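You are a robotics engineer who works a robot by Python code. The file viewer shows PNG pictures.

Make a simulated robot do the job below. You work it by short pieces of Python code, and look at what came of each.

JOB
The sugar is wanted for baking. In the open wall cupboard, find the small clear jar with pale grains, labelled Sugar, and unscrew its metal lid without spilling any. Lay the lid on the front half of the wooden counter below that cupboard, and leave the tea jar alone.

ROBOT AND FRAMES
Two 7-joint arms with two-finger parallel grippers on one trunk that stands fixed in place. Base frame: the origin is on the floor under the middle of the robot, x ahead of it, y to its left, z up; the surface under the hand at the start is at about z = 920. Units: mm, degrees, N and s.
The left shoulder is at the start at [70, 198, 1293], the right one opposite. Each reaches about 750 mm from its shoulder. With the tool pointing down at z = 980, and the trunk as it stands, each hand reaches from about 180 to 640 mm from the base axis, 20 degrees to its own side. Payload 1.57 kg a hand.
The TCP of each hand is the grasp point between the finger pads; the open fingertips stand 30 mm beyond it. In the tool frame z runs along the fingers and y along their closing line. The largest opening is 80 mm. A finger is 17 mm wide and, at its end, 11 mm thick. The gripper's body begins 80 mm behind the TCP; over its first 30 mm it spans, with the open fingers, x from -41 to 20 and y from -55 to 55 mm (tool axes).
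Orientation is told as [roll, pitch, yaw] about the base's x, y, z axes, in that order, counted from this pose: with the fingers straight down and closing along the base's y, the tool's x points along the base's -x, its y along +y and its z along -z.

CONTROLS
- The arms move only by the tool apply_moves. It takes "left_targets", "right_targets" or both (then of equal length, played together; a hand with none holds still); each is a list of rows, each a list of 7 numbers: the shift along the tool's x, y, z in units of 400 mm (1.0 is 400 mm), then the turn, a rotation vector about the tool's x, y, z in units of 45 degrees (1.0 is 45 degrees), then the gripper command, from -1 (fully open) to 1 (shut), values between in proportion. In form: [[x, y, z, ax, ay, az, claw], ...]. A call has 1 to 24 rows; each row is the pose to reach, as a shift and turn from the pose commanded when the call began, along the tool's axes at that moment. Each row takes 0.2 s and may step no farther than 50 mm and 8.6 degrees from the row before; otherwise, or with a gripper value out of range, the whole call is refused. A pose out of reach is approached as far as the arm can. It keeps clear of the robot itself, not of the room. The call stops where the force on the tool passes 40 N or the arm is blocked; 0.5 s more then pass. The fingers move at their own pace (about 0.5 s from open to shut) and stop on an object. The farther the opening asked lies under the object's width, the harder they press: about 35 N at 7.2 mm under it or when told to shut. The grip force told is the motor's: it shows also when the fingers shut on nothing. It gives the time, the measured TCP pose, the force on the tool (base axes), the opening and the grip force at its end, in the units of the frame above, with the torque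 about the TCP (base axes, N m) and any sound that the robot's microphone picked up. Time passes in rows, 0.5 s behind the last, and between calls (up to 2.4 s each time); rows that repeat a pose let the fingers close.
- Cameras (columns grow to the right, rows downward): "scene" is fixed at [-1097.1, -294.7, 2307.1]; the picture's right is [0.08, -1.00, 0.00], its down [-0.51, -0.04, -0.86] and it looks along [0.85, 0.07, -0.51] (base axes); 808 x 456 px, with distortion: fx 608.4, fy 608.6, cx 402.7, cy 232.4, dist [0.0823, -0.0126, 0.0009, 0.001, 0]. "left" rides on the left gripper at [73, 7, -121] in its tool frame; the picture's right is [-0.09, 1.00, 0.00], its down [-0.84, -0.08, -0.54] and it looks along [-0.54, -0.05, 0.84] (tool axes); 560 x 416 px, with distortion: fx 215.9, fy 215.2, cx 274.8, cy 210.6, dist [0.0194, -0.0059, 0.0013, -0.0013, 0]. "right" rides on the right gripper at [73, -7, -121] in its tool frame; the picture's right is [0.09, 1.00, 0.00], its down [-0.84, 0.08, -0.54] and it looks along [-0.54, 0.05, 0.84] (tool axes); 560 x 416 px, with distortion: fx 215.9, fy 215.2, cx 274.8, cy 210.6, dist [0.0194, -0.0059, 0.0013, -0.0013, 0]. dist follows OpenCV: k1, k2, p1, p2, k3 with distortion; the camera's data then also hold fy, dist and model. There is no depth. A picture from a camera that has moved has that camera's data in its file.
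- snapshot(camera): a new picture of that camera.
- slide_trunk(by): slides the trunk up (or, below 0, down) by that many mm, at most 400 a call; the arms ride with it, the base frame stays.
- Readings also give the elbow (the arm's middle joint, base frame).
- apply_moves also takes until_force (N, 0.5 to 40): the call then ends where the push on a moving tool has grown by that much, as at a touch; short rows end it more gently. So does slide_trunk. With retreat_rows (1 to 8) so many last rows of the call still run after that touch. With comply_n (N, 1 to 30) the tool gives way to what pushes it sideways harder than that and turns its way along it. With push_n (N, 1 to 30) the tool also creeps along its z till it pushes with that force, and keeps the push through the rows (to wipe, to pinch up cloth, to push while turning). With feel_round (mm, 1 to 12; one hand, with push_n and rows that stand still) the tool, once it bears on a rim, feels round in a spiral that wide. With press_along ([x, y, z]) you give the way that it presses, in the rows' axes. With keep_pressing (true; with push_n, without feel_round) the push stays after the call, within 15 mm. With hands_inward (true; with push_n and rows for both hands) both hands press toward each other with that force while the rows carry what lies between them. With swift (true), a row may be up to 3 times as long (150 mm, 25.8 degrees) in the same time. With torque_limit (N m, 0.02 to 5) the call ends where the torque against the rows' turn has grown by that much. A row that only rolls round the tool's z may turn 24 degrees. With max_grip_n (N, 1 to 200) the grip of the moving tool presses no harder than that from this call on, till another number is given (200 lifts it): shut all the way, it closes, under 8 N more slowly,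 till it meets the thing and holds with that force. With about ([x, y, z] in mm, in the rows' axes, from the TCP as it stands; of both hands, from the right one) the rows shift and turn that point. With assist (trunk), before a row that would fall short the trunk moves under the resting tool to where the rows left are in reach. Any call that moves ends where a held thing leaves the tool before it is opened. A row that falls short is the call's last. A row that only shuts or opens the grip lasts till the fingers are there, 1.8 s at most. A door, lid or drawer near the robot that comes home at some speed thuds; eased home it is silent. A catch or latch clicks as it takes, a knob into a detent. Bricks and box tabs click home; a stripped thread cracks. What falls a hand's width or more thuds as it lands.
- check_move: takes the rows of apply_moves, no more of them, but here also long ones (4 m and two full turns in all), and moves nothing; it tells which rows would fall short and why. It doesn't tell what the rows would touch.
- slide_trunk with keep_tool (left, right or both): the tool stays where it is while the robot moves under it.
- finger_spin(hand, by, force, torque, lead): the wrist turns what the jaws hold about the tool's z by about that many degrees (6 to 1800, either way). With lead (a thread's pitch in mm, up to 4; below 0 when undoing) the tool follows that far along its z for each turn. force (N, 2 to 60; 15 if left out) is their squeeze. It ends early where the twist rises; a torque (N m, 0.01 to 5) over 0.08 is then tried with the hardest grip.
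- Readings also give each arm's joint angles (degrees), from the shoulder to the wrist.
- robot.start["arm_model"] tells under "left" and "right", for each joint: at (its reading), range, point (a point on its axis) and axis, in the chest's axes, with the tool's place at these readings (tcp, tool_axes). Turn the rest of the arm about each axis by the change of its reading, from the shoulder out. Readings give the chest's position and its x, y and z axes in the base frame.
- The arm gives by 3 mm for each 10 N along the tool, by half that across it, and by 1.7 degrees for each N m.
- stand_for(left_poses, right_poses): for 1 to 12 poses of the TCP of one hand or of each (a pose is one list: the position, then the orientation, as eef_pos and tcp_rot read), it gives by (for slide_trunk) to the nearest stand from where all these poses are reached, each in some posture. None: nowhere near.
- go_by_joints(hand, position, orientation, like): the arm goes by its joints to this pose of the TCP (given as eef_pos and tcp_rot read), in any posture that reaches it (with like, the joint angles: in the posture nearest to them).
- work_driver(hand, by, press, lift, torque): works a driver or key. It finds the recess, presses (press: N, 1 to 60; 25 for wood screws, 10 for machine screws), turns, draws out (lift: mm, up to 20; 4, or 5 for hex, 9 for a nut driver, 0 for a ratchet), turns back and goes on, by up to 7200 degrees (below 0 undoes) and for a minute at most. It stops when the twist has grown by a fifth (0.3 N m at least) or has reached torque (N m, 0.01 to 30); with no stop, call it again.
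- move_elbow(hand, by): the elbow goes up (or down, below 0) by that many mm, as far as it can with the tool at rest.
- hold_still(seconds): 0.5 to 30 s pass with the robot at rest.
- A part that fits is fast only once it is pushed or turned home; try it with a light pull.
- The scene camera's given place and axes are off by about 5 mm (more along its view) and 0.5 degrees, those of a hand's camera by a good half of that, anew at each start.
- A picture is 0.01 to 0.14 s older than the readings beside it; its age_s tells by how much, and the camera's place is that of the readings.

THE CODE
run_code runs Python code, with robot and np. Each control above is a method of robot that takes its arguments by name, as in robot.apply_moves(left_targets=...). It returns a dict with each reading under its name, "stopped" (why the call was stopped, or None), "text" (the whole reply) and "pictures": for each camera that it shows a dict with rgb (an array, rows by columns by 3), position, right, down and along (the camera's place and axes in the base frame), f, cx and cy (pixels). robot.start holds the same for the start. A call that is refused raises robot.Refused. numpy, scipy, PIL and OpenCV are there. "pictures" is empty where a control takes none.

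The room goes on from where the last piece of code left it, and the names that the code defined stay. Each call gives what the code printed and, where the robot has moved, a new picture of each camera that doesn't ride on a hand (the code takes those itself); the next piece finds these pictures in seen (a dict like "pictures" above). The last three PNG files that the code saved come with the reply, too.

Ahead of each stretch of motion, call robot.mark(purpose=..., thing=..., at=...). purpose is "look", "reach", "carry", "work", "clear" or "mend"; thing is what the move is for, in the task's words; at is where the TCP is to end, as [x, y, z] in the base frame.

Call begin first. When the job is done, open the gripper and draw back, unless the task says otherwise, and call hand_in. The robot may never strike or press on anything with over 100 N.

Request:
begin()

```text
The code runs in /workdir/runs/start0.
clock: 0.0
left_eef_pos: [295.7, 197.8, 1440.1]
left_tcp_rot: [0.0, 0.2, 0.0]
left_ft_force: [0.1, -0.8, 0.3]
left_moment: [0.02, -0.01, 0.04]
left_finger_gap: 80.1
left_gripper_force: 0.1
left_joint angles: [4.4, 146.0, 28.1, 83.2, -30.2, 115.2, -159.2]
left_elbow: [76.7, 324.8, 1509.4]
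right_eef_pos: [177.5, -519.6, 1335.3]
right_tcp_rot: [0.1, 0.0, 0.0]
right_ft_force: [0.3, -0.3, -0.1]
right_moment: [0.0, 0.01, -0.01]
right_finger_gap: 80.2
right_gripper_force: 0.0
right_joint angles: [117.9, 11.3, 51.3, 100.6, 54.2, 112.9, 51.0]
right_elbow: [278.5, -269.7, 1424.2]
trunk travel left (down, up): [-866.0, 74.0]
chest position: [1.9, -1.4, 1291.8]
chest axes: [[1.0, 0.0, -0.0015], [0.0, 1.0, 0.0005], [0.0015, -0.0005, 1.0]]
at 0 s; pictures: scene
```

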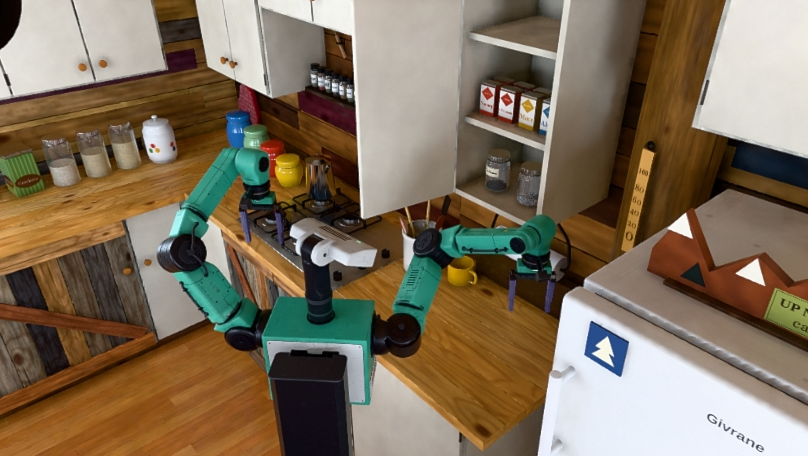

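```python
from PIL import Image
import cv2, json
print(robot.start.keys())
print(robot.start['text'])
print(json.dumps(robot.start['arm_model'],default=str))
p=robot.start['pictures']['scene']
print({k:v for k,v in p.items() if k!='rgb'})
im=Image.fromarray(p['rgb']); im.crop((420,90,620,260)).resize((1200,1020),Image.LANCZOS).save('crop.png')
for c in ['left','right']:
    r=robot.snapshot(camera=c)
    q=r['pictures'][c]
    print({k:v for k,v in q.items() if k!='rgb'})
    Image.fromarray(q['rgb']).resize((1120,832),Image.LANCZOS).save(c+'.png')
```

```text
dict_keys(['stopped', 'text', 'clock', 'left_eef_pos', 'left_tcp_rot', 'left_ft_force', 'left_moment', 'left_finger_gap', 'left_gripper_force', 'left_joint angles', 'left_elbow', 'right_eef_pos', 'right_tcp_rot', 'right_ft_force', 'right_moment', 'right_finger_gap', 'right_gripper_force', 'right_joint angles', 'right_elbow', 'trunk travel left (down, up)', 'chest position', 'chest axes', 'pictures', 'arm_model'])
clock: 0.0
left_eef_pos: [295.7, 197.8, 1440.1]
left_tcp_rot: [0.0, 0.2, 0.0]
left_ft_force: [0.1, -0.8, 0.3]
left_moment: [0.02, -0.01, 0.04]
left_finger_gap: 80.1
left_gripper_force: 0.1
left_joint angles: [4.4, 146.0, 28.1, 83.2, -30.2, 115.2, -159.2]
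left_elbow: [76.7, 324.8, 1509.4]
right_eef_pos: [177.5, -519.6, 1335.3]
right_tcp_rot: [0.1, 0.0, 0.0]
right_ft_force: [0.3, -0.3, -0.1]
right_moment: [0.0, 0.01, -0.01]
right_finger_gap: 80.2
right_gripper_force: 0.0
right_joint angles: [117.9, 11.3, 51.3, 100.6, 54.2, 112.9, 51.0]
right_elbow: [278.5, -269.7, 1424.2]
trunk travel left (down, up): [-866.0, 74.0]
chest position: [1.9, -1.4, 1291.8]
chest axes: [[1.0, 0.0, -0.0015], [0.0, 1.0, 0.0005], [0.0015, -0.0005, 1.0]]
{"left": {"at": [4.41, 145.98, 28.14, 83.22, -30.2, 115.2, -159.15], "range": [[-66.0, 170.0], [-23.0, 147.0], [-147.0, 147.0], [2.0, 144.0], [-164.0, 164.0], [-115.0, 115.0], [-172.0, 172.0]], "point": [[68.1, 134.2, 0.3], [68.1, 199.0, 0.3], [63.2, 241.0, 62.2], [75.7, 328.1, 215.9], [148.2, 315.5, 276.6], [291.5, 199.4, 359.6], [291.6, 199.3, 304.6]], "axis": [[0.0, -1.0, 0.0005], [0.9969, 0.0, 0.0784], [0.065, -0.56, -0.826], [0.5088, 0.7306, -0.4553], [-0.8447, 0.3218, -0.4277], [0.3563, 0.9344, -0.0006], [-0.0018, 0.0014, 1.0]], "slides": [false, false, false, false, false, false, false], "tcp": [291.9, 199.1, 149.6], "tool_axes": [[-1.0, 0.0004, -0.0018], [0.0004, 1.0, -0.0014], [0.0018, -0.0014, -1.0]]}, "right": {"at": [117.89, 11.29, 51.31, 100.58, 54.2, 112.88, 51.04], "range": [[-66.0, 170.0], [-23.0, 147.0], [-147.0, 147.0], [2.0, 144.0], [-164.0, 164.0], [-115.0, 115.0], [-172.0, 172.0]], "point": [[68.1, -132.9, 0.5], [68.1, -197.7, 0.5], [133.0, -212.3, 35.0], [272.5, -267.8, 128.8], [241.1, -342.4, 179.3], [173.3, -517.4, 254.6], [173.4, -517.4, 199.6]], "axis": [[0.0, -1.0, 0.0005], [0.4691, -0.0005, -0.8831], [0.866, -0.1956, 0.4602], [0.2581, -0.6134, -0.7464], [-0.58, -0.7162, 0.3881], [0.7776, -0.6288, 0.0018], [0.0018, -0.0006, -1.0]], "slides": [false, false, false, false, false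, false, false], "tcp": [173.6, -517.5, 44.6], "tool_axes": [[-1.0, 0.0, -0.0018], [0.0, 1.0, -0.0006], [0.0018, -0.0006, -1.0]]}}
{'position': array([-1097.1,  -294.7,  2307.1]), 'right': array([ 0.0787, -0.9969,  0.    ]), 'down': array([-0.5128, -0.0405, -0.8575]), 'along': array([ 0.8549,  0.0675, -0.5144]), 'f': 608.4, 'cx': 402.7, 'cy': 232.4, 'fy': 608.6, 'dist': array([ 0.0823, -0.0126,  0.0009,  0.001 ,  0.    ]), 'model': 'radial', 'age_s': 0.091}
{'position': array([ 222.7,  203.5, 1562.5]), 'right': array([ 0.0919,  0.9958, -0.0014]), 'down': array([ 0.8375, -0.0766,  0.5409]), 'along': array([ 0.5386, -0.0509, -0.8411]), 'f': 215.9, 'cx': 274.8, 'cy': 210.6, 'fy': 215.2, 'dist': array([ 0.0194, -0.0059,  0.0013, -0.0013,  0.    ]), 'model': 'radial', 'age_s': 0.091}
{'position': array([ 103.7, -525.6, 1456.6]), 'right': array([-0.0918,  0.9958,  0.0014]), 'down': array([0.8378, 0.0764, 0.5406]), 'along': array([ 0.5382,  0.0508, -0.8413]), 'f': 215.9, 'cx': 274.8, 'cy': 210.6, 'fy': 215.2, 'dist': array([ 0.0194, -0.0059,  0.0013, -0.0013,  0.    ]), 'model': 'radial', 'age_s': 0.113}
at 0 s; pictures: crop.png, left.png, right.png
```

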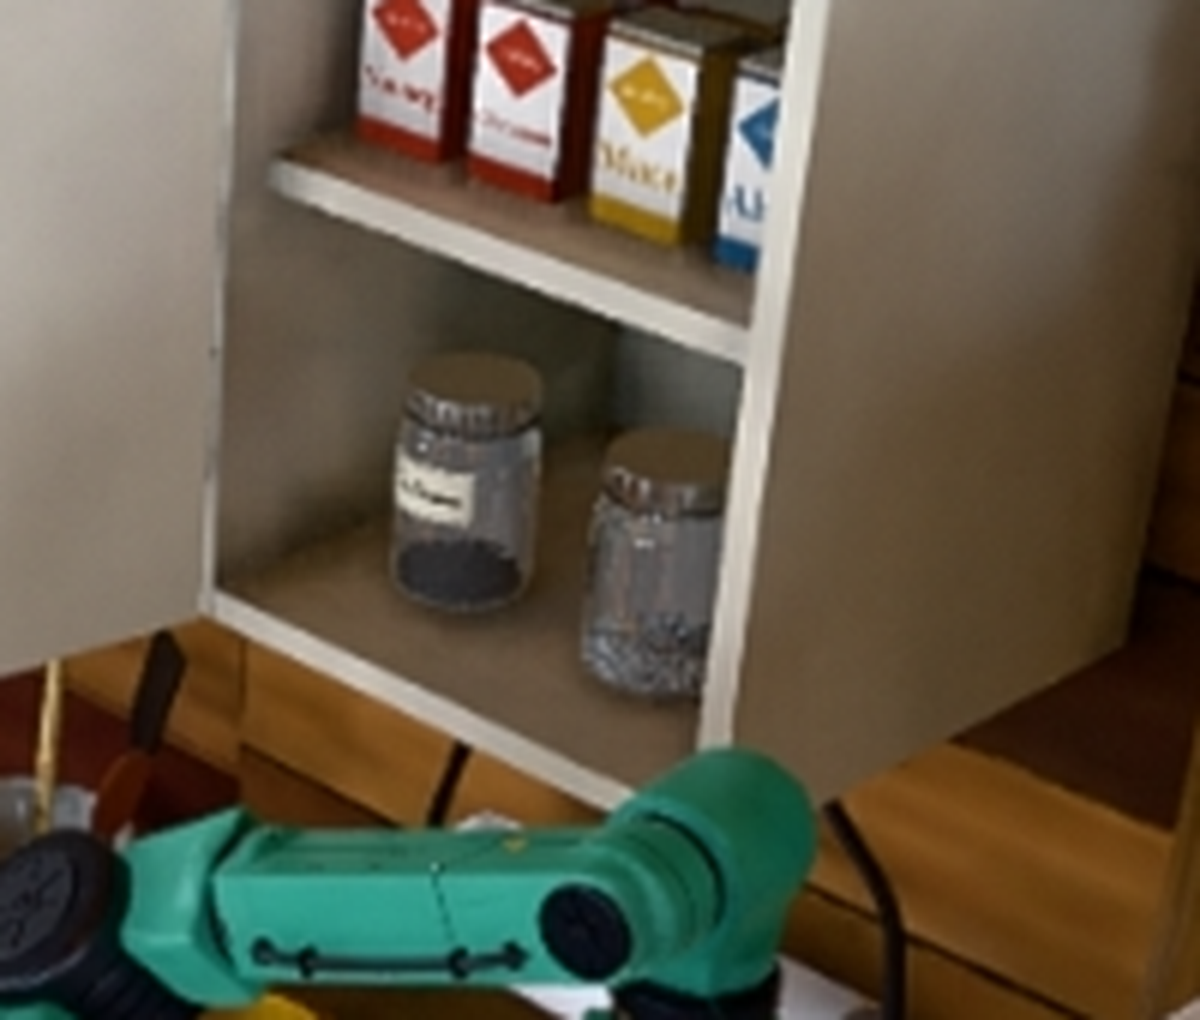

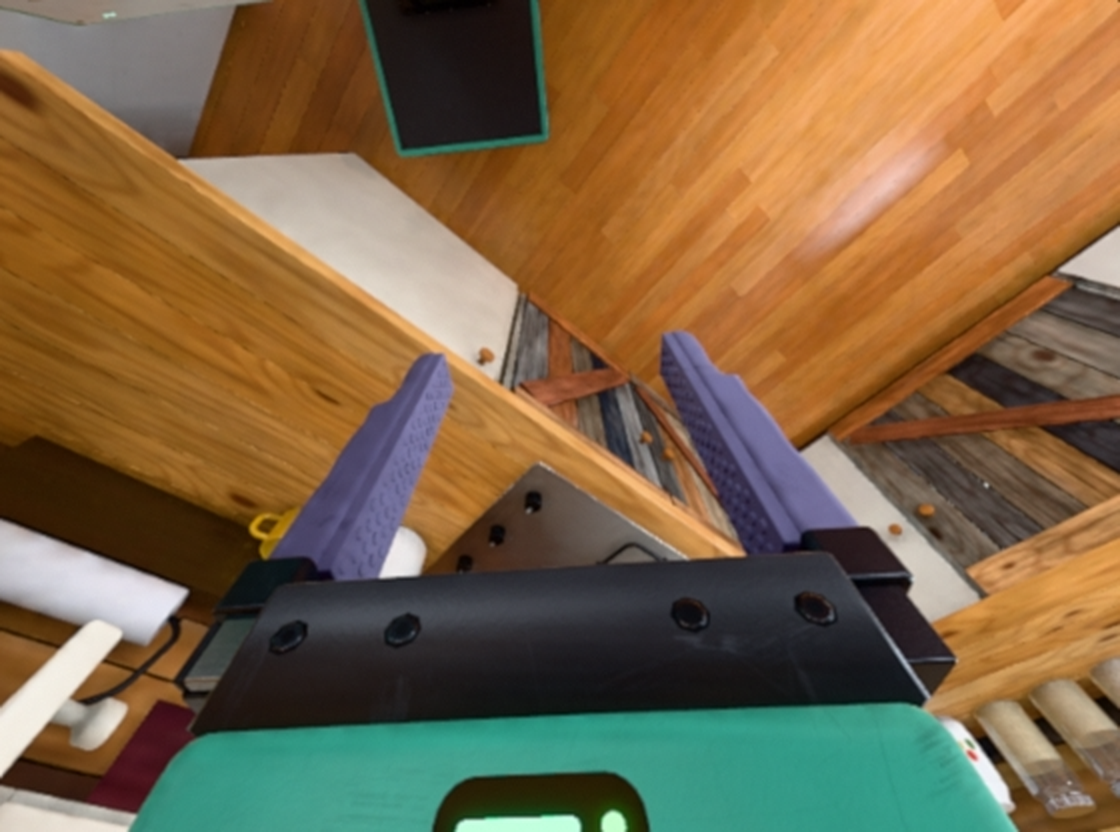

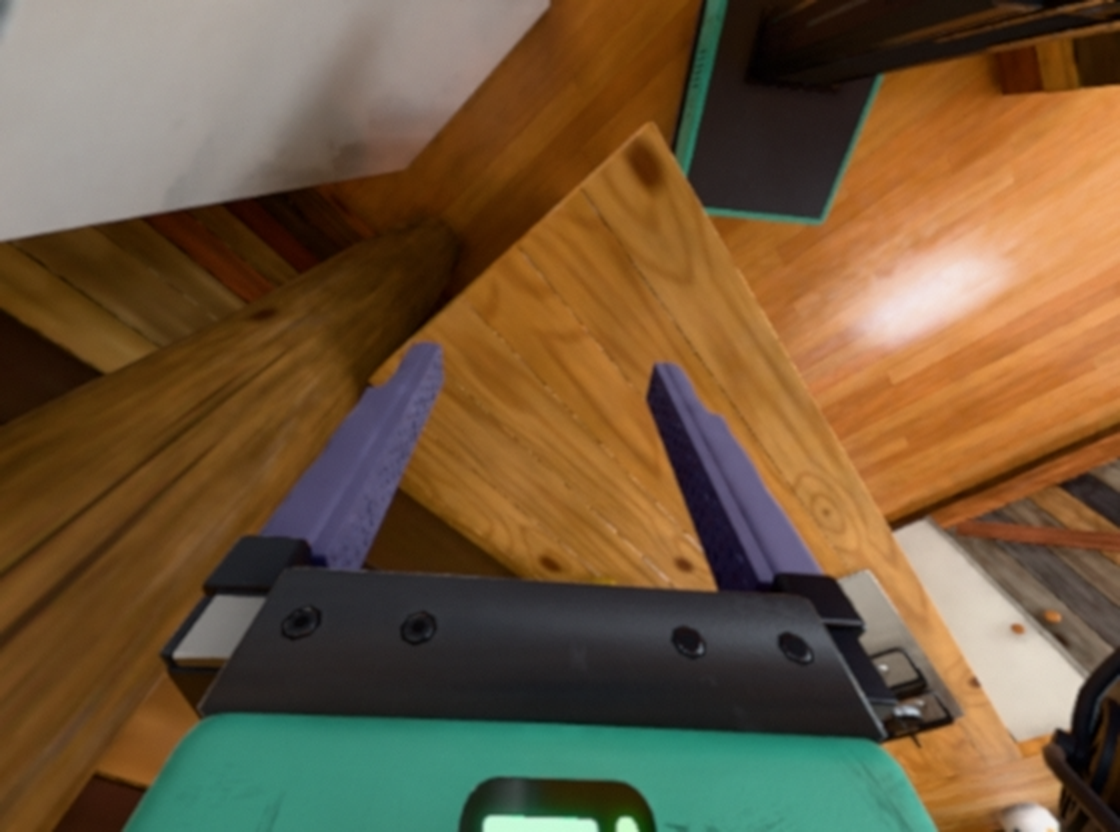

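```python
from scipy.spatial.transform import Rotation as Rot, Slerp
def K(p): return np.array([[p['f'],0,p['cx']],[0,p.get('fy',p['f']),p['cy']],[0,0,1.]])
def Rc(p):
    M=np.array([p['right'],p['down'],p['along']],float)
    u,s,vt=np.linalg.svd(M); return u@vt
def ray(p,u,v):
    n=cv2.undistortPoints(np.array([[[u,v]]],float),K(p),np.array(p['dist'],float)).ravel()
    d=Rc(p).T@np.array([n[0],n[1],1]); return np.array(p['position'],float),d/np.linalg.norm(d)
def onz(p,u,v,z):
    o,d=ray(p,u,v); return o+d*(z-o[2])/d[2]
def proj(p,P):
    P=np.atleast_2d(np.array(P,float)); Q=(P-p['position'])@Rc(p).T
    return cv2.projectPoints(Q,np.zeros(3),np.zeros(3),K(p),np.array(p['dist'],float))[0].reshape(-1,2)
def tri(obs):
    A=np.zeros((3,3));b=np.zeros(3)
    rs=[ray(*o) for o in obs]
    for o,d in rs:
        M=np.eye(3)-np.outer(d,d);A+=M;b+=M@o
    X=np.linalg.solve(A,b)
    return X,[round(float(np.linalg.norm(np.cross(X-o,d))),1) for o,d in rs]
def snap(c,n=1):
    ps=[robot.snapshot(camera=c)['pictures'][c] for i in range(n)]
    p=dict(ps[-1]); p['rgb']=np.mean([q['rgb'] for q in ps],0).round().astype(np.uint8); return p
from PIL import ImageDraw
def crop(p,box,s,name,grid=10,gain=1.0,pts=None):
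    a=p['rgb'].astype(float)/255
    if gain!=1: a=a**(1/gain)
    im=Image.fromarray((a*255).astype(np.uint8)).crop(box)
    im=im.resize((im.width*s,im.height*s),Image.BICUBIC)
    d=ImageDraw.Draw(im)
    if grid:
        for u in range((box[0]//grid+1)*grid,box[2],grid):
            x=(u-box[0]+.5)*s; d.line([x,0,x,8],fill='yellow'); d.text((x-8,10),str(u),fill='yellow')
            for v in range((box[1]//grid+1)*grid,box[3],grid):
                y=(v-box[1]+.5)*s; d.point([(x,y),(x+1,y),(x,y+1),(x+1,y+1)],fill='cyan')
        for v in range((box[1]//grid+1)*grid,box[3],grid):
            y=(v-box[1]+.5)*s; d.line([0,y,8,y],fill='yellow'); d.text((10,y-5),str(v),fill='yellow')
    if pts is not None:
        for u,v in pts:
            x=(u-box[0]+.5)*s;y=(v-box[1]+.5)*s; d.ellipse([x-1.5,y-1.5,x+1.5,y+1.5],fill='lime')
    im.save(name)
S0=snap('scene',8); L0=snap('left',4); R0=snap('right',4)
crop(S0,(340,0,680,300),4,'a.png',20,1.2)
crop(S0,(300,200,620,456),4,'b.png',20,1.2)
crop(S0,(470,135,560,225),12,'c.png',10,1.3)
np.set_printoptions(precision=1,suppress=True)
print(onz(S0,483,443,920), onz(R0,325,61,920), onz(L0,8,26,920))
print(onz(S0,380,355,920), onz(R0,443,262,920), onz(L0,258,196,920))
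```

```text
[  87.6 -425.7  920. ] [  76.1 -424.6  920. ] [  82.5 -388.2  920. ]
[416.4 -99.8 920. ] [604.4 105.9 920. ] [570.1 113.3 920. ]
at 0 s; pictures: a.png, b.png, c.png
```

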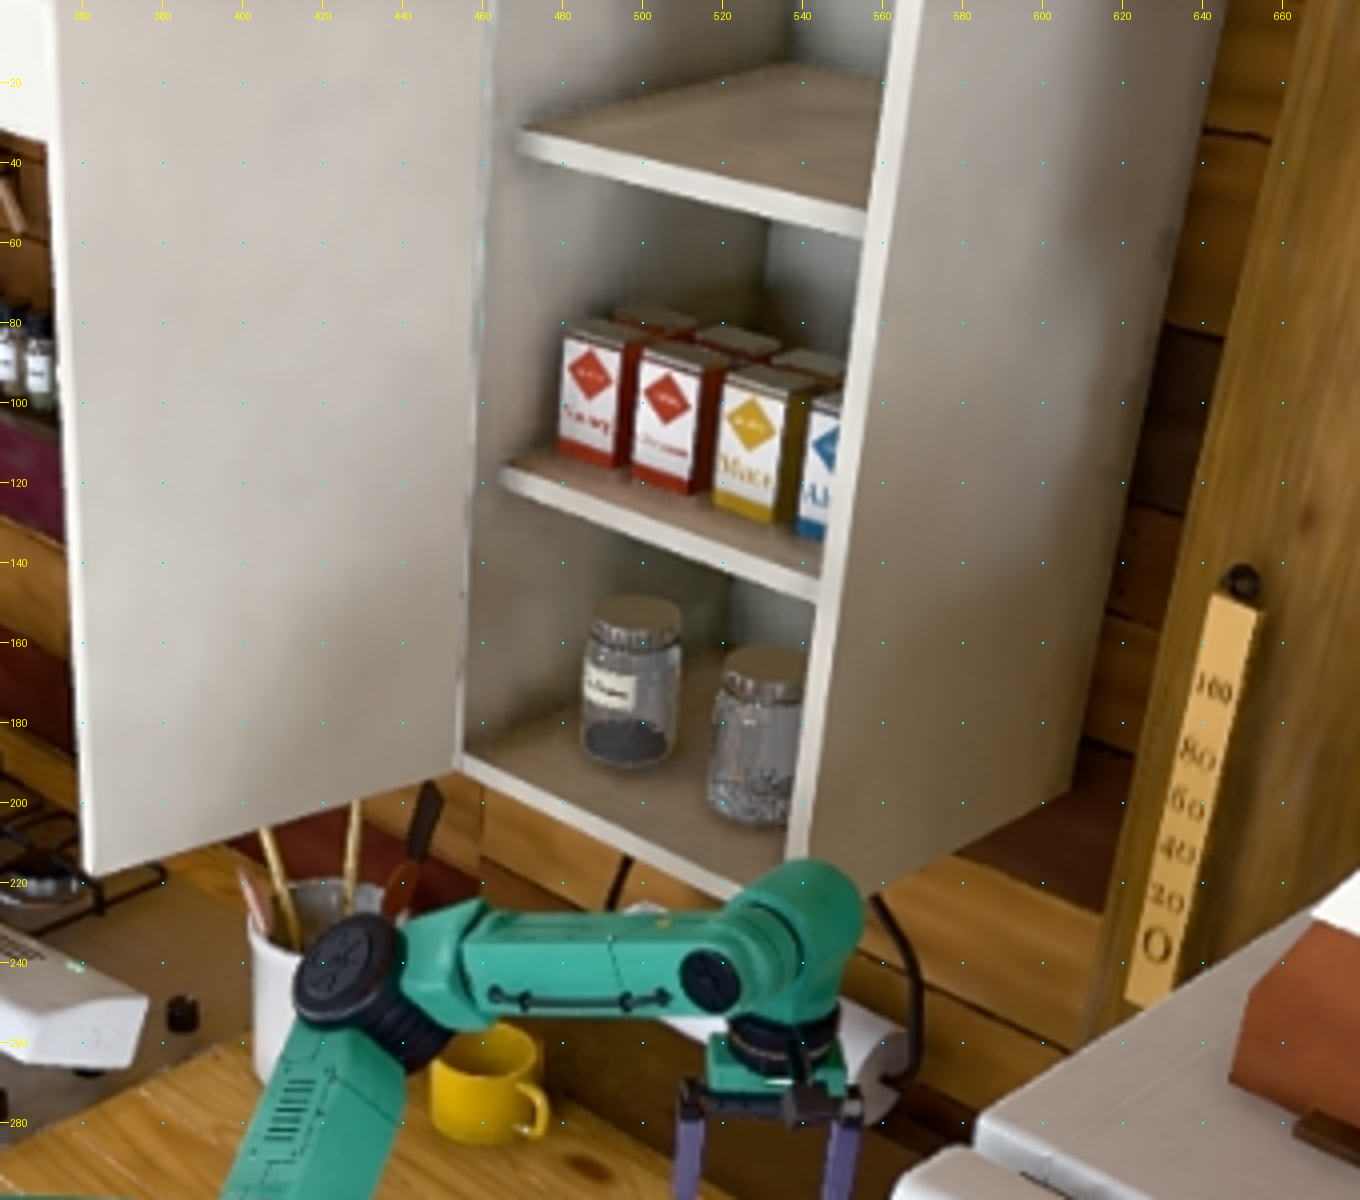

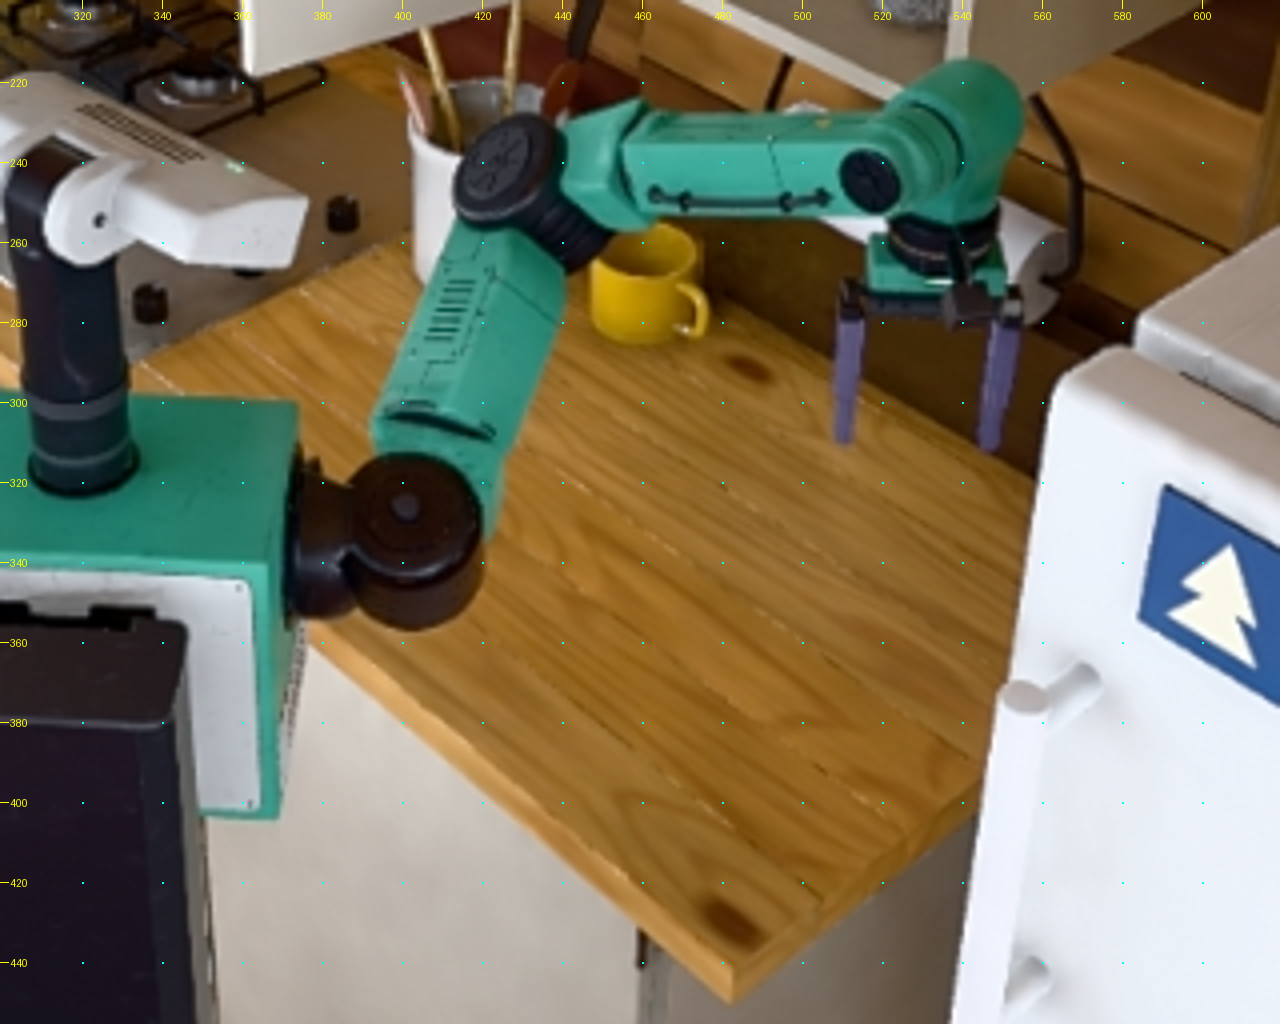

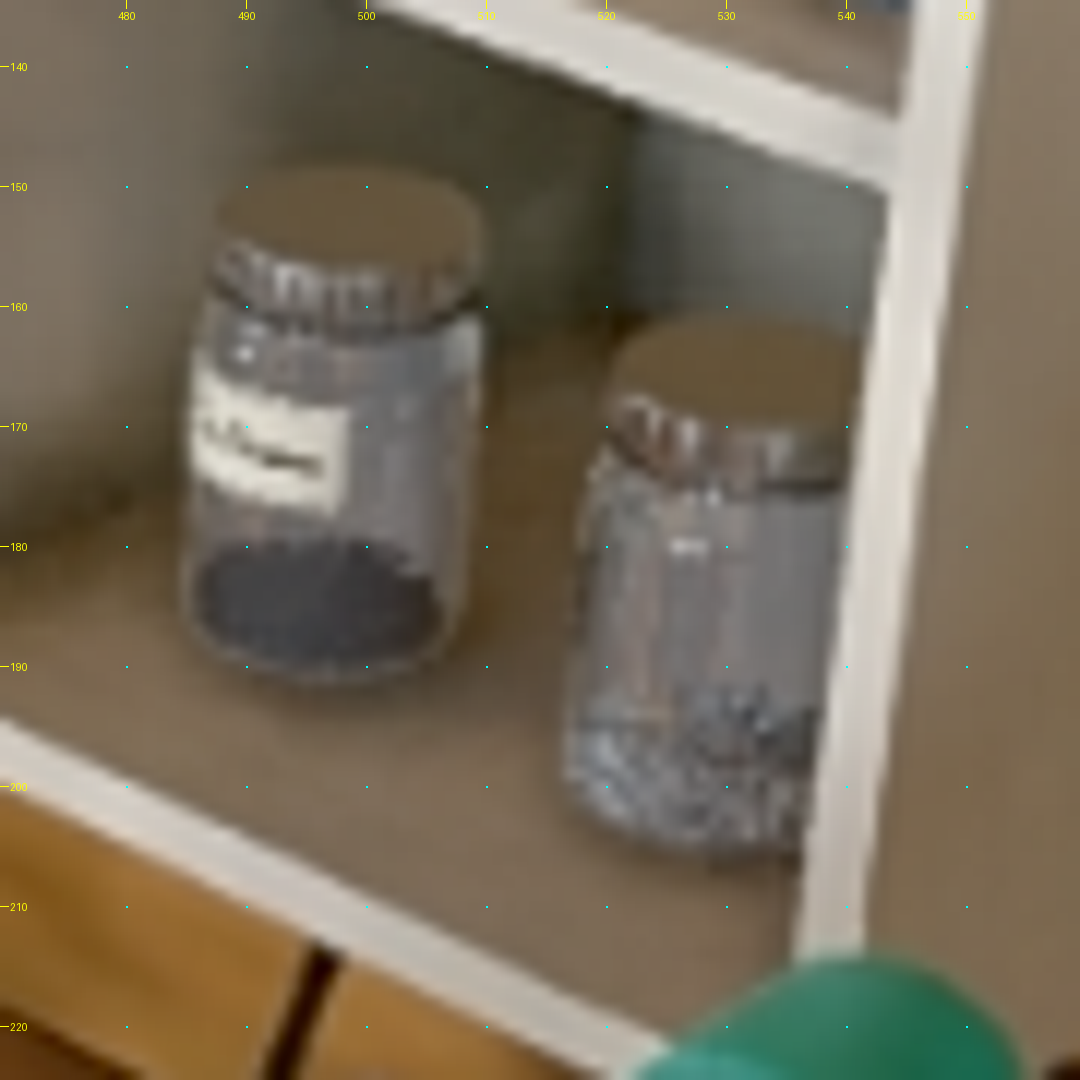

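```python
crop(L0,(0,230,150,416),6,'a.png',10,1.2)
crop(S0,(345,180,470,235),10,'b.png',10,1.0)
crop(R0,(0,0,560,416),2,'c.png',40,1.3)
```

```text
at 0 s; pictures: a.png, b.png, c.png
```

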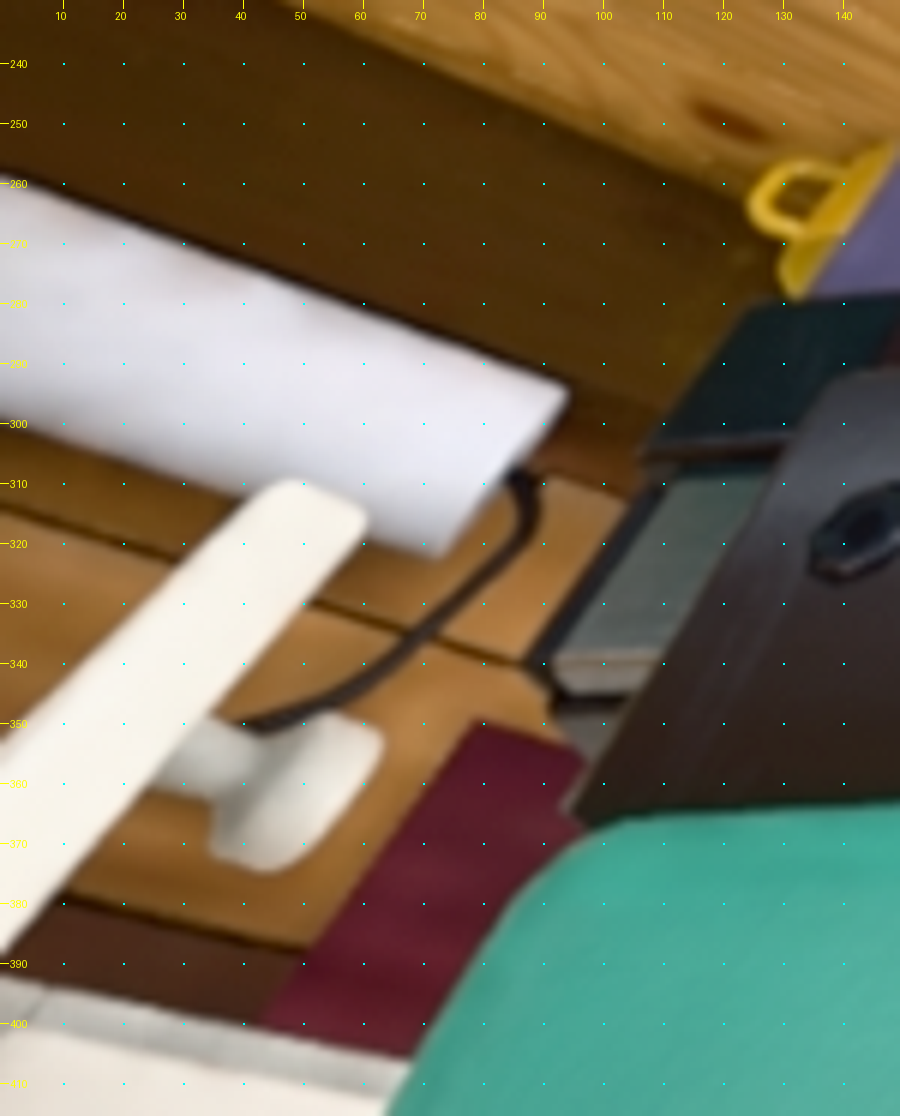

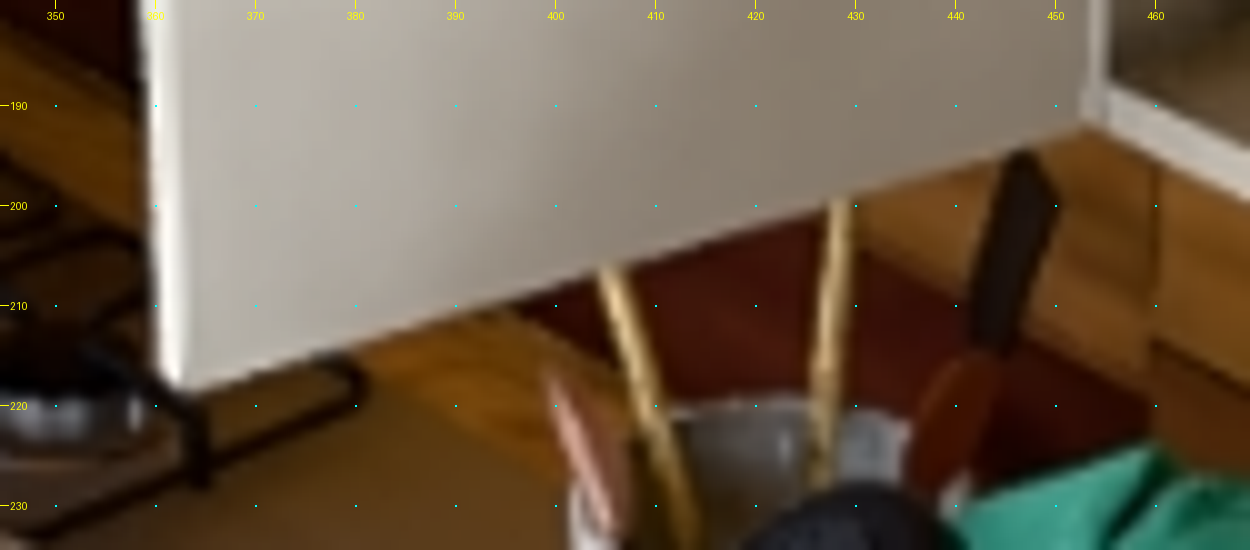

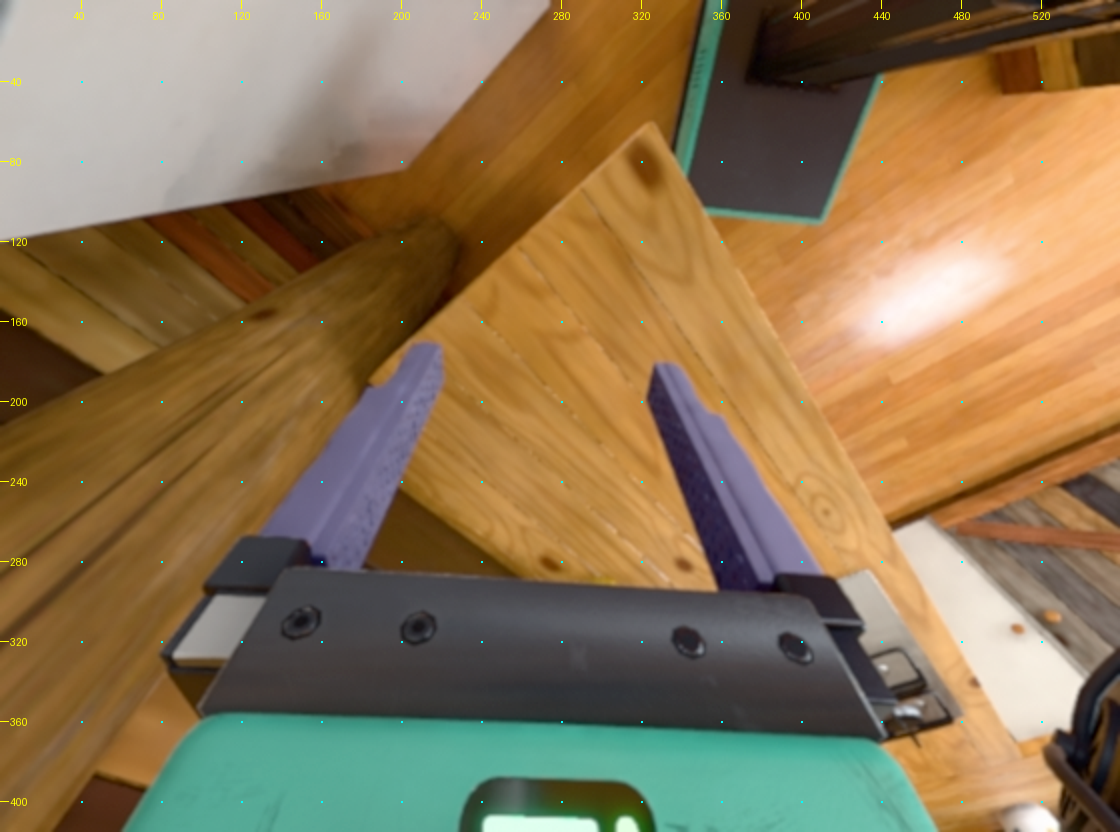

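```python
print('door',tri([(S0,363,218.5),(L0,47,309)]),tri([(S0,360.5,217.5),(L0,61,315)]))
print('knot',tri([(S0,486,291),(L0,121,250),(R0,274,281)]))
print('corner',tri([(S0,482.5,442),(R0,325,60.5)]),'knot2',tri([(S0,482,430),(R0,322,80),(L0,7,45)]))
print('hob',tri([(L0,270,231),(R0,434,284)]))
for uv in [(325,60.5),(443,262),(200,245),(260,287),(186,190),(240,137)]: print(uv,onz(R0,*uv,920))
for uv in [(482.5,442),(378,355),(543,393),(557,318),(480,274),(459,280),(333,290),(395,261)]: print(uv,onz(S0,*uv,920))
for z in [1400,1420,1440]:
    print(z,[onz(S0,*uv,z) for uv in [(363,218.5),(454,192.5),(520,224),(607,196.5),(556,223.5)]])
```

```text
door (array([ 418.3,  -58.7, 1428.4]), [7.2, 7.2]) (array([ 429. ,  -50.2, 1427.2]), [5.5, 5.5])
knot (array([ 768.8, -463. ,  923.7]), [15.9, 6.9, 10.0])
corner (array([  76.8, -425.3,  935.3]), [2.4, 2.4]) knot2 (array([ 115.3, -421.2,  925.9]), [9.4, 7.2, 7.9])
hob (array([726.1, 138. , 914.8]), [1.3, 1.3])
(325, 60.5) [  75.3 -424.8  920. ]
(443, 262) [604.4 105.9 920. ]
(200, 245) [ 602.9 -724.7  920. ]
(260, 287) [ 797.5 -517.4  920. ]
(186, 190) [ 401.4 -744.3  920. ]
(240, 137) [ 243.3 -596.3  920. ]
(482.5, 442) [  90.9 -424.5  920. ]
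(378, 355) [415.9 -93.2 920. ]
(543, 393) [ 291.4 -614.9  920. ]
(557, 318) [ 659.9 -708.2  920. ]
(480, 274) [ 912.3 -444.   920. ]
(459, 280) [ 864.4 -360.9  920. ]
(333, 290) [760.7 119.3 920. ]
(395, 261) [977.9 -99.1 920. ]
1400 [array([ 482.1,  -50. , 1400. ]), array([ 674.8, -322.1, 1400. ]), array([ 485.9, -517.5, 1400. ]), array([ 683.1, -805.8, 1400. ]), array([ 497.2, -623. , 1400. ])]
1420 [array([ 447.3,  -55.4, 1420. ]), array([ 635.8, -321.4, 1420. ]), array([ 451. , -512.6, 1420. ]), array([ 643.9, -794.5, 1420. ]), array([ 462. , -615.8, 1420. ])]
1440 [array([ 412.5,  -60.8, 1440. ]), array([ 596.7, -320.8, 1440. ]), array([ 416.1, -507.7, 1440. ]), array([ 604.6, -783.2, 1440. ]), array([ 426.9, -608.5, 1440. ])]
at 0 s; pictures: none, as the robot has not moved
```

```python
from scipy.optimize import least_squares
nv=np.array([1,-1,0])/2**.5; tv=np.array([1,1,0])/2**.5; zv=np.array([0,0,1.])
def ntz(p): p=np.array(p,float); return np.array([p@nv,p@tv,p[2]])
def W(n,t,z): return n*nv+t*tv+z*zv
def onn(p,u,v,n):
    o,d=ray(p,u,v); return o+d*(n-o@nv)/(d@nv)
for nm,uv in [('sugar',(529,199)),('tea',(496.5,185))]: print(nm,ntz(onz(S0,*uv,1446)),onz(S0,*uv,1446))
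print('lid top',ntz(onn(S0,532,165.5,775)))
print('shelf2',ntz(onn(S0,465,122,690)),ntz(onn(S0,543,150,690)))
for z in (1300,1400,1500): print('fridge',z,[ntz(onz(S0,*uv,z)) for uv in [(584,279),(723,190),(566,293),(808,400)]])
print('fridge floor',ntz(onz(R0,203,84,0)),ntz(onz(R0,275,2,0)))
AM=robot.start['arm_model']
R00=np.diag([-1.,1,-1])
def Rof(rpy): return Rot.from_euler('xyz',rpy,degrees=True).as_matrix()@R00
def rpy(R): return Rot.from_matrix(R@R00.T).as_euler('xyz',degrees=True)
st=robot.start
def fk(h,q,cz=None,full=False):
    m=AM[h]; R=np.eye(3);T=np.zeros(3);pts=[]
    for i in range(7):
        p=np.array(m['point'][i]);a=np.array(m['axis'][i]);a=a/np.linalg.norm(a)
        pts.append(R@p+T)
        Ri=Rot.from_rotvec(a*np.radians(q[i]-m['at'][i])).as_matrix()
        T=R@(p-Ri@p)+T;R=R@Ri
    C=np.array(st['chest axes']).T; c=np.array(st['chest position'],float)
    if cz is not None:c[2]=cz
    P=C@(R@np.array(m['tcp'])+T)+c; Rt=C@R@np.array(m['tool_axes']).T
    return (P,Rt,[C@p+c for p in pts]) if full else (P,Rt)
def ik(h,P,R,q0,cz=None,w=0.02):
    rg=np.array(AM[h]['range']); q0=np.clip(q0,rg[:,0]+.01,rg[:,1]-.01)
    def f(q):
        p,r=fk(h,q,cz); return np.r_[p-P,Rot.from_matrix(r@R.T).as_rotvec()*200,w*(q-q0)]
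    s=least_squares(f,q0,bounds=(rg[:,0],rg[:,1]),max_nfev=60); return s.x,np.linalg.norm(s.fun[:6])
for h in ('left','right'): print(fk(h,AM[h]['at']))
def Rside(yaw,pitch=0,up=1):
    a=np.radians(yaw);b=np.radians(pitch)
    z=np.array([np.cos(a)*np.cos(b),np.sin(a)*np.cos(b),-np.sin(b)]); x=zv-z*z[2]; x=up*x/np.linalg.norm(x)
    return np.c_[x,np.cross(z,x),z]
rng=np.random.default_rng(0)
rg=np.array(AM['right']['range'])
for P in (W(560,-15,1505),W(775,-15,1505)):
  for up in (1,):
    print(P,up)
    for i in range(14):
        q,e=ik('right',P,Rside(-45,0,up),rng.uniform(rg[:,0],rg[:,1]) if i else np.array(AM['right']['at']))
        if e<2: print(q,fk('right',q,full=True)[2][3])
```

```text
sugar [ 781.4    9.4 1446. ] [ 559.2 -545.9 1446. ]
tea [ 778.1  136.6 1446. ] [ 646.8 -453.6 1446. ]
lid top [ 775.     8.7 1558.5]
shelf2 [ 690.   204.4 1656.7] [ 690.   -83.1 1660.7]
fridge 1300 [array([ 746.8, -235.6, 1300. ]), array([1578.6, -222.3, 1300. ]), array([ 653.7, -243.5, 1300. ]), array([ 731. , -804.3, 1300. ])]
fridge 1400 [array([ 616.3, -309.9, 1400. ]), array([1365.5, -298. , 1400. ]), array([ 532.4, -317. , 1400. ]), array([ 602.1, -822.2, 1400. ])]
fridge 1500 [array([ 485.8, -384.2, 1500. ]), array([1152.4, -373.6, 1500. ]), array([ 411.2, -390.6, 1500. ]), array([ 473.1, -840. , 1500. ])]
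fridge floor [ 801.4 -515.1    0. ] [ 258.6 -515.8    0. ]
(array([ 294. ,  197.6, 1441.1]), array([[-1.,  0.,  0.],
       [ 0.,  1., -0.],
       [-0., -0., -1.]]))
(array([ 175.6, -518.9, 1335.9]), array([[-1., -0.,  0.],
       [ 0.,  1., -0.],
       [-0., -0., -1.]]))
[ 385.4 -406.6 1505. ] 1
[ 67.5   3.7  22.4 138.  148.7 100.5 -28.8] [ 309.5 -225.9 1220.8]
[ 64.5  24.8  18.2 135.2 164.  109.6 -12.1] [ 282.6 -311.9 1219.9]
[  65.3   61.4    6.3  128.5 -164.   111.5   21.9] [ 187.8 -419.8 1268.3]
[  65.6   24.7   -5.5  126.6  -24.9 -108.6 -172. ] [ 289. -301. 1223.]
[  38.5  129.7    8.1  120.4 -117.5   75.9   68.8] [  -9.6 -388.8 1436.5]
[  32.3  108.5   22.9  122.  -129.7   91.    57.4] [  44.  -432.6 1381.4]
[ -22.6   95.6   83.7  123.8 -140.4  100.4   46.7] [  92.7 -445.  1338.8]
[  65.6   24.7   -5.5  126.6  -24.9 -108.6 -172. ] [ 289. -301. 1223.]
[ 121.2   85.9  -79.9  137.5   28.  -103.  -115.4] [ 105.9 -446.3 1319.6]
[  39.   109.1   -1.5  139.3   39.7  -91.6 -101.8] [  40.5 -435.3 1372.7]
[ 75.1 -23.   29.8 140.1 134.7  82.9 -46.2] [ 303.6 -114.2 1254.9]
[ 41.2 147.  -12.2 141.   52.9 -63.6 -80.9] [ -45.3 -340.1 1465.3]
[ 68.9   5.1   1.8 123.6 -40.3 -99.8 172. ] [ 312.  -222.1 1228.6]
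[  36.6  117.3   15.   121.3 -124.4   84.9   62.6] [  19.4 -417.7 1405.3]
[ 537.4 -558.6 1505. ] 1
[ 77.   12.3  37.9  89.5 158.   62.1 -25.8] [ 309.1 -269.1 1259.4]
[ 72.9  21.5  29.9  88.2 164.   65.6 -16.5] [ 294.2 -303.7 1248.2]
[ -13.2  112.1   25.3   90.9   28.9  -55.9 -102.2] [ 118.4 -426.  1388.7]
[ 82.4   6.1  27.   76.6 -37.9 -57.5 172. ] [ 318.1 -238.  1284.1]
[ 77.   12.2  38.   89.5 157.9  62.1 -25.9] [ 309.3 -268.6 1259.6]
[  73.2   23.1    8.6   79.5  -22.7  -65.2 -172. ] [ 296.3 -300.9 1252.6]
[118.7 -15.6  80.5  72.3 -72.4 -29.8 143.4] [ 285.3 -158.1 1415.1]
[100.4 -10.   54.8  73.7 -57.1 -43.3 154.4] [ 312.9 -178.  1353.1]
[ 82.4   6.1  27.   76.6 -37.9 -57.5 172. ] [ 318.1 -238.  1284.1]
[120.  -17.7  93.9  92.3 143.8  30.  -81.4] [ 284.3 -149.4 1413.6]
at 0 s; pictures: none, as the robot has not moved
```

```python
for t in (100,150,200,260,320):
    out=[]
    for n in (400,415,430,445):
        P=W(n,t,958)
        r=robot.stand_for(left_poses=[list(P)+[0,0,-45]])
        out.append((n,r.get('by',r['text'])))
    print(t,out)
print(r)
```

```text
100 [(400, -100.0), (415, None), (430, None), (445, None)]
150 [(400, -100.0), (415, -100.0), (430, None), (445, None)]
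200 [(400, -100.0), (415, -100.0), (430, -100.0), (445, None)]
260 [(400, -100.0), (415, -100.0), (430, None), (445, None)]
320 [(400, -100.0), (415, None), (430, None), (445, None)]
{'stopped': None, 'text': 'by: None', 'by': None, 'pictures': {}}
at 0 s; pictures: scene
```

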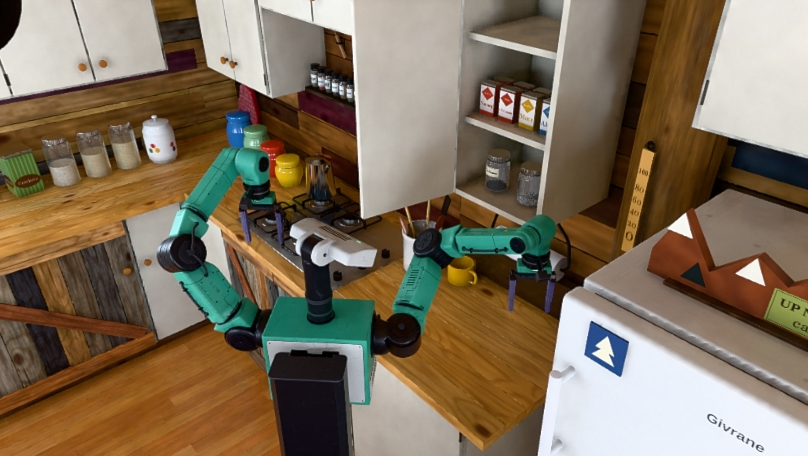

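```python
q0=np.array(AM['right']['at'])
Ppre=W(590,10,1505); Rg=Rside(-45)
print(rpy(Rg))
for seed in ([75,10,35,130,150,90,-30],[85,5,50,130,140,80,-45],[100,5,65,130,135,70,-55]):
    q,e=ik('right',Ppre,Rg,np.array(seed,float)); print(q,e,fk('right',q,full=True)[2][3])
    q2,e=ik('right',W(780,10,1502),Rg,q); print('   ',q2,e,fk('right',q2,full=True)[2][3])
qpre,e=ik('right',Ppre,Rg,np.array([75,10,35,130,145,90,-30.]))
for s in np.linspace(0,1,11):
    P,R,pts=fk('right',q0+(qpre-q0)*s,full=True)
    print(round(s,1),'tip',ntz(P+30*R[:,2]),'cam',ntz(P+R@[90,0,-121]),'wr',ntz(pts[5]),'el',ntz(pts[3]))
```

```text
solution.py:74: UserWarning: Gimbal lock detected. Setting third angle to zero since it is not possible to uniquely determine all angles.
[-135.   90.    0.]
[ 66.3   1.1  22.1 131.6 147.5  92.7 -25.3] 0.002763514776398513 [ 308.9 -214.2 1215.5]
    [ 75.8  13.1  33.8  86.9 156.7  61.  -19.9] 0.009645757706516538 [ 308.1 -270.9 1255.8]
[ 70.8 -15.5  28.  133.  139.   82.2 -36.6] 0.005238792364918591 [ 308.7 -144.8 1235.2]
    [ 80.9   3.8  43.3  88.1 150.9  56.1 -29.8] 0.009710760105957053 [ 318.  -234.5 1273. ]
[ 73.8 -23.   31.4 133.5 135.8  76.8 -41.4] 0.009135752368549627 [ 302.9 -114.8 1249.4]
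    [ 83.8  -0.1  47.8  88.5 148.6  53.6 -34.2] 0.009756759645702558 [ 320.3 -219.1 1283.5]
0.0 tip [ 491.1 -242.8 1305.9] cam [ 427.4 -306.4 1456.9] wr [ 491.1 -242.8 1545.9] el [ 384.6    3.8 1420.1]
0.1 tip [ 518.3 -243.8 1316.7] cam [ 445.1 -302.2 1465.5] wr [ 486.  -220.8 1553.4] el [ 388.7   16.  1402.8]
0.2 tip [ 544.9 -241.6 1332.7] cam [ 463.7 -293.5 1479.7] wr [ 480.  -196.5 1559.3] el [ 391.7   27.3 1384.5]
0.3 tip [ 570.1 -234.6 1353.2] cam [ 481.7 -278.9 1498.6] wr [ 472.8 -170.2 1563. ] el [ 393.4   37.4 1365.1]
0.4 tip [ 592.9 -221.2 1377.2] cam [ 497.6 -256.7 1520.6] wr [ 464.3 -142.5 1563.9] el [ 393.9   46.3 1344.9]
0.5 tip [ 612.4 -200.4 1403.2] cam [ 509.8 -226.4 1543.6] wr [ 454.3 -114.1 1561.8] el [ 392.9   53.9 1324. ]
0.6 tip [ 627.4 -171.7 1429.6] cam [ 516.7 -188.1 1565.1] wr [ 442.7  -85.8 1556.4] el [ 390.6   60.1 1302.7]
0.7 tip [ 636.8 -135.1 1454.5] cam [ 516.9 -142.9 1582.8] wr [ 429.4  -58.3 1547.8] el [ 386.7   65.  1281.1]
0.8 tip [ 639.3  -91.5 1476.2] cam [ 509.3  -92.8 1594.5] wr [ 414.5  -32.7 1536. ] el [ 381.4   68.5 1259.3]
0.9 tip [ 634.   -42.4 1493.4] cam [ 493.3  -40.8 1598.8] wr [ 397.9   -9.6 1521.6] el [ 374.6   70.6 1237.8]
1.0 tip [ 620.   10. 1505.] cam [ 469.   10. 1595.] wr [ 380.   10. 1505.] el [ 366.4   71.3 1216.5]
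at 0 s; pictures: none, as the robot has not moved
```

```python
tips=[np.array(st[h+'_eef_pos'])+[0,s*45.5,-30] for h in ('left','right') for s in (1,-1)]
pp=proj(S0,tips);print(pp)
crop(S0,(225,190,305,255),12,'a.png',10,1.2,pp)
crop(S0,(490,265,570,325),12,'b.png',10,1.2,pp)
```

```text
[[248.2 244.5]
 [280.9 245.8]
 [509.8 314.1]
 [545.5 316. ]]
at 0 s; pictures: a.png, b.png
```

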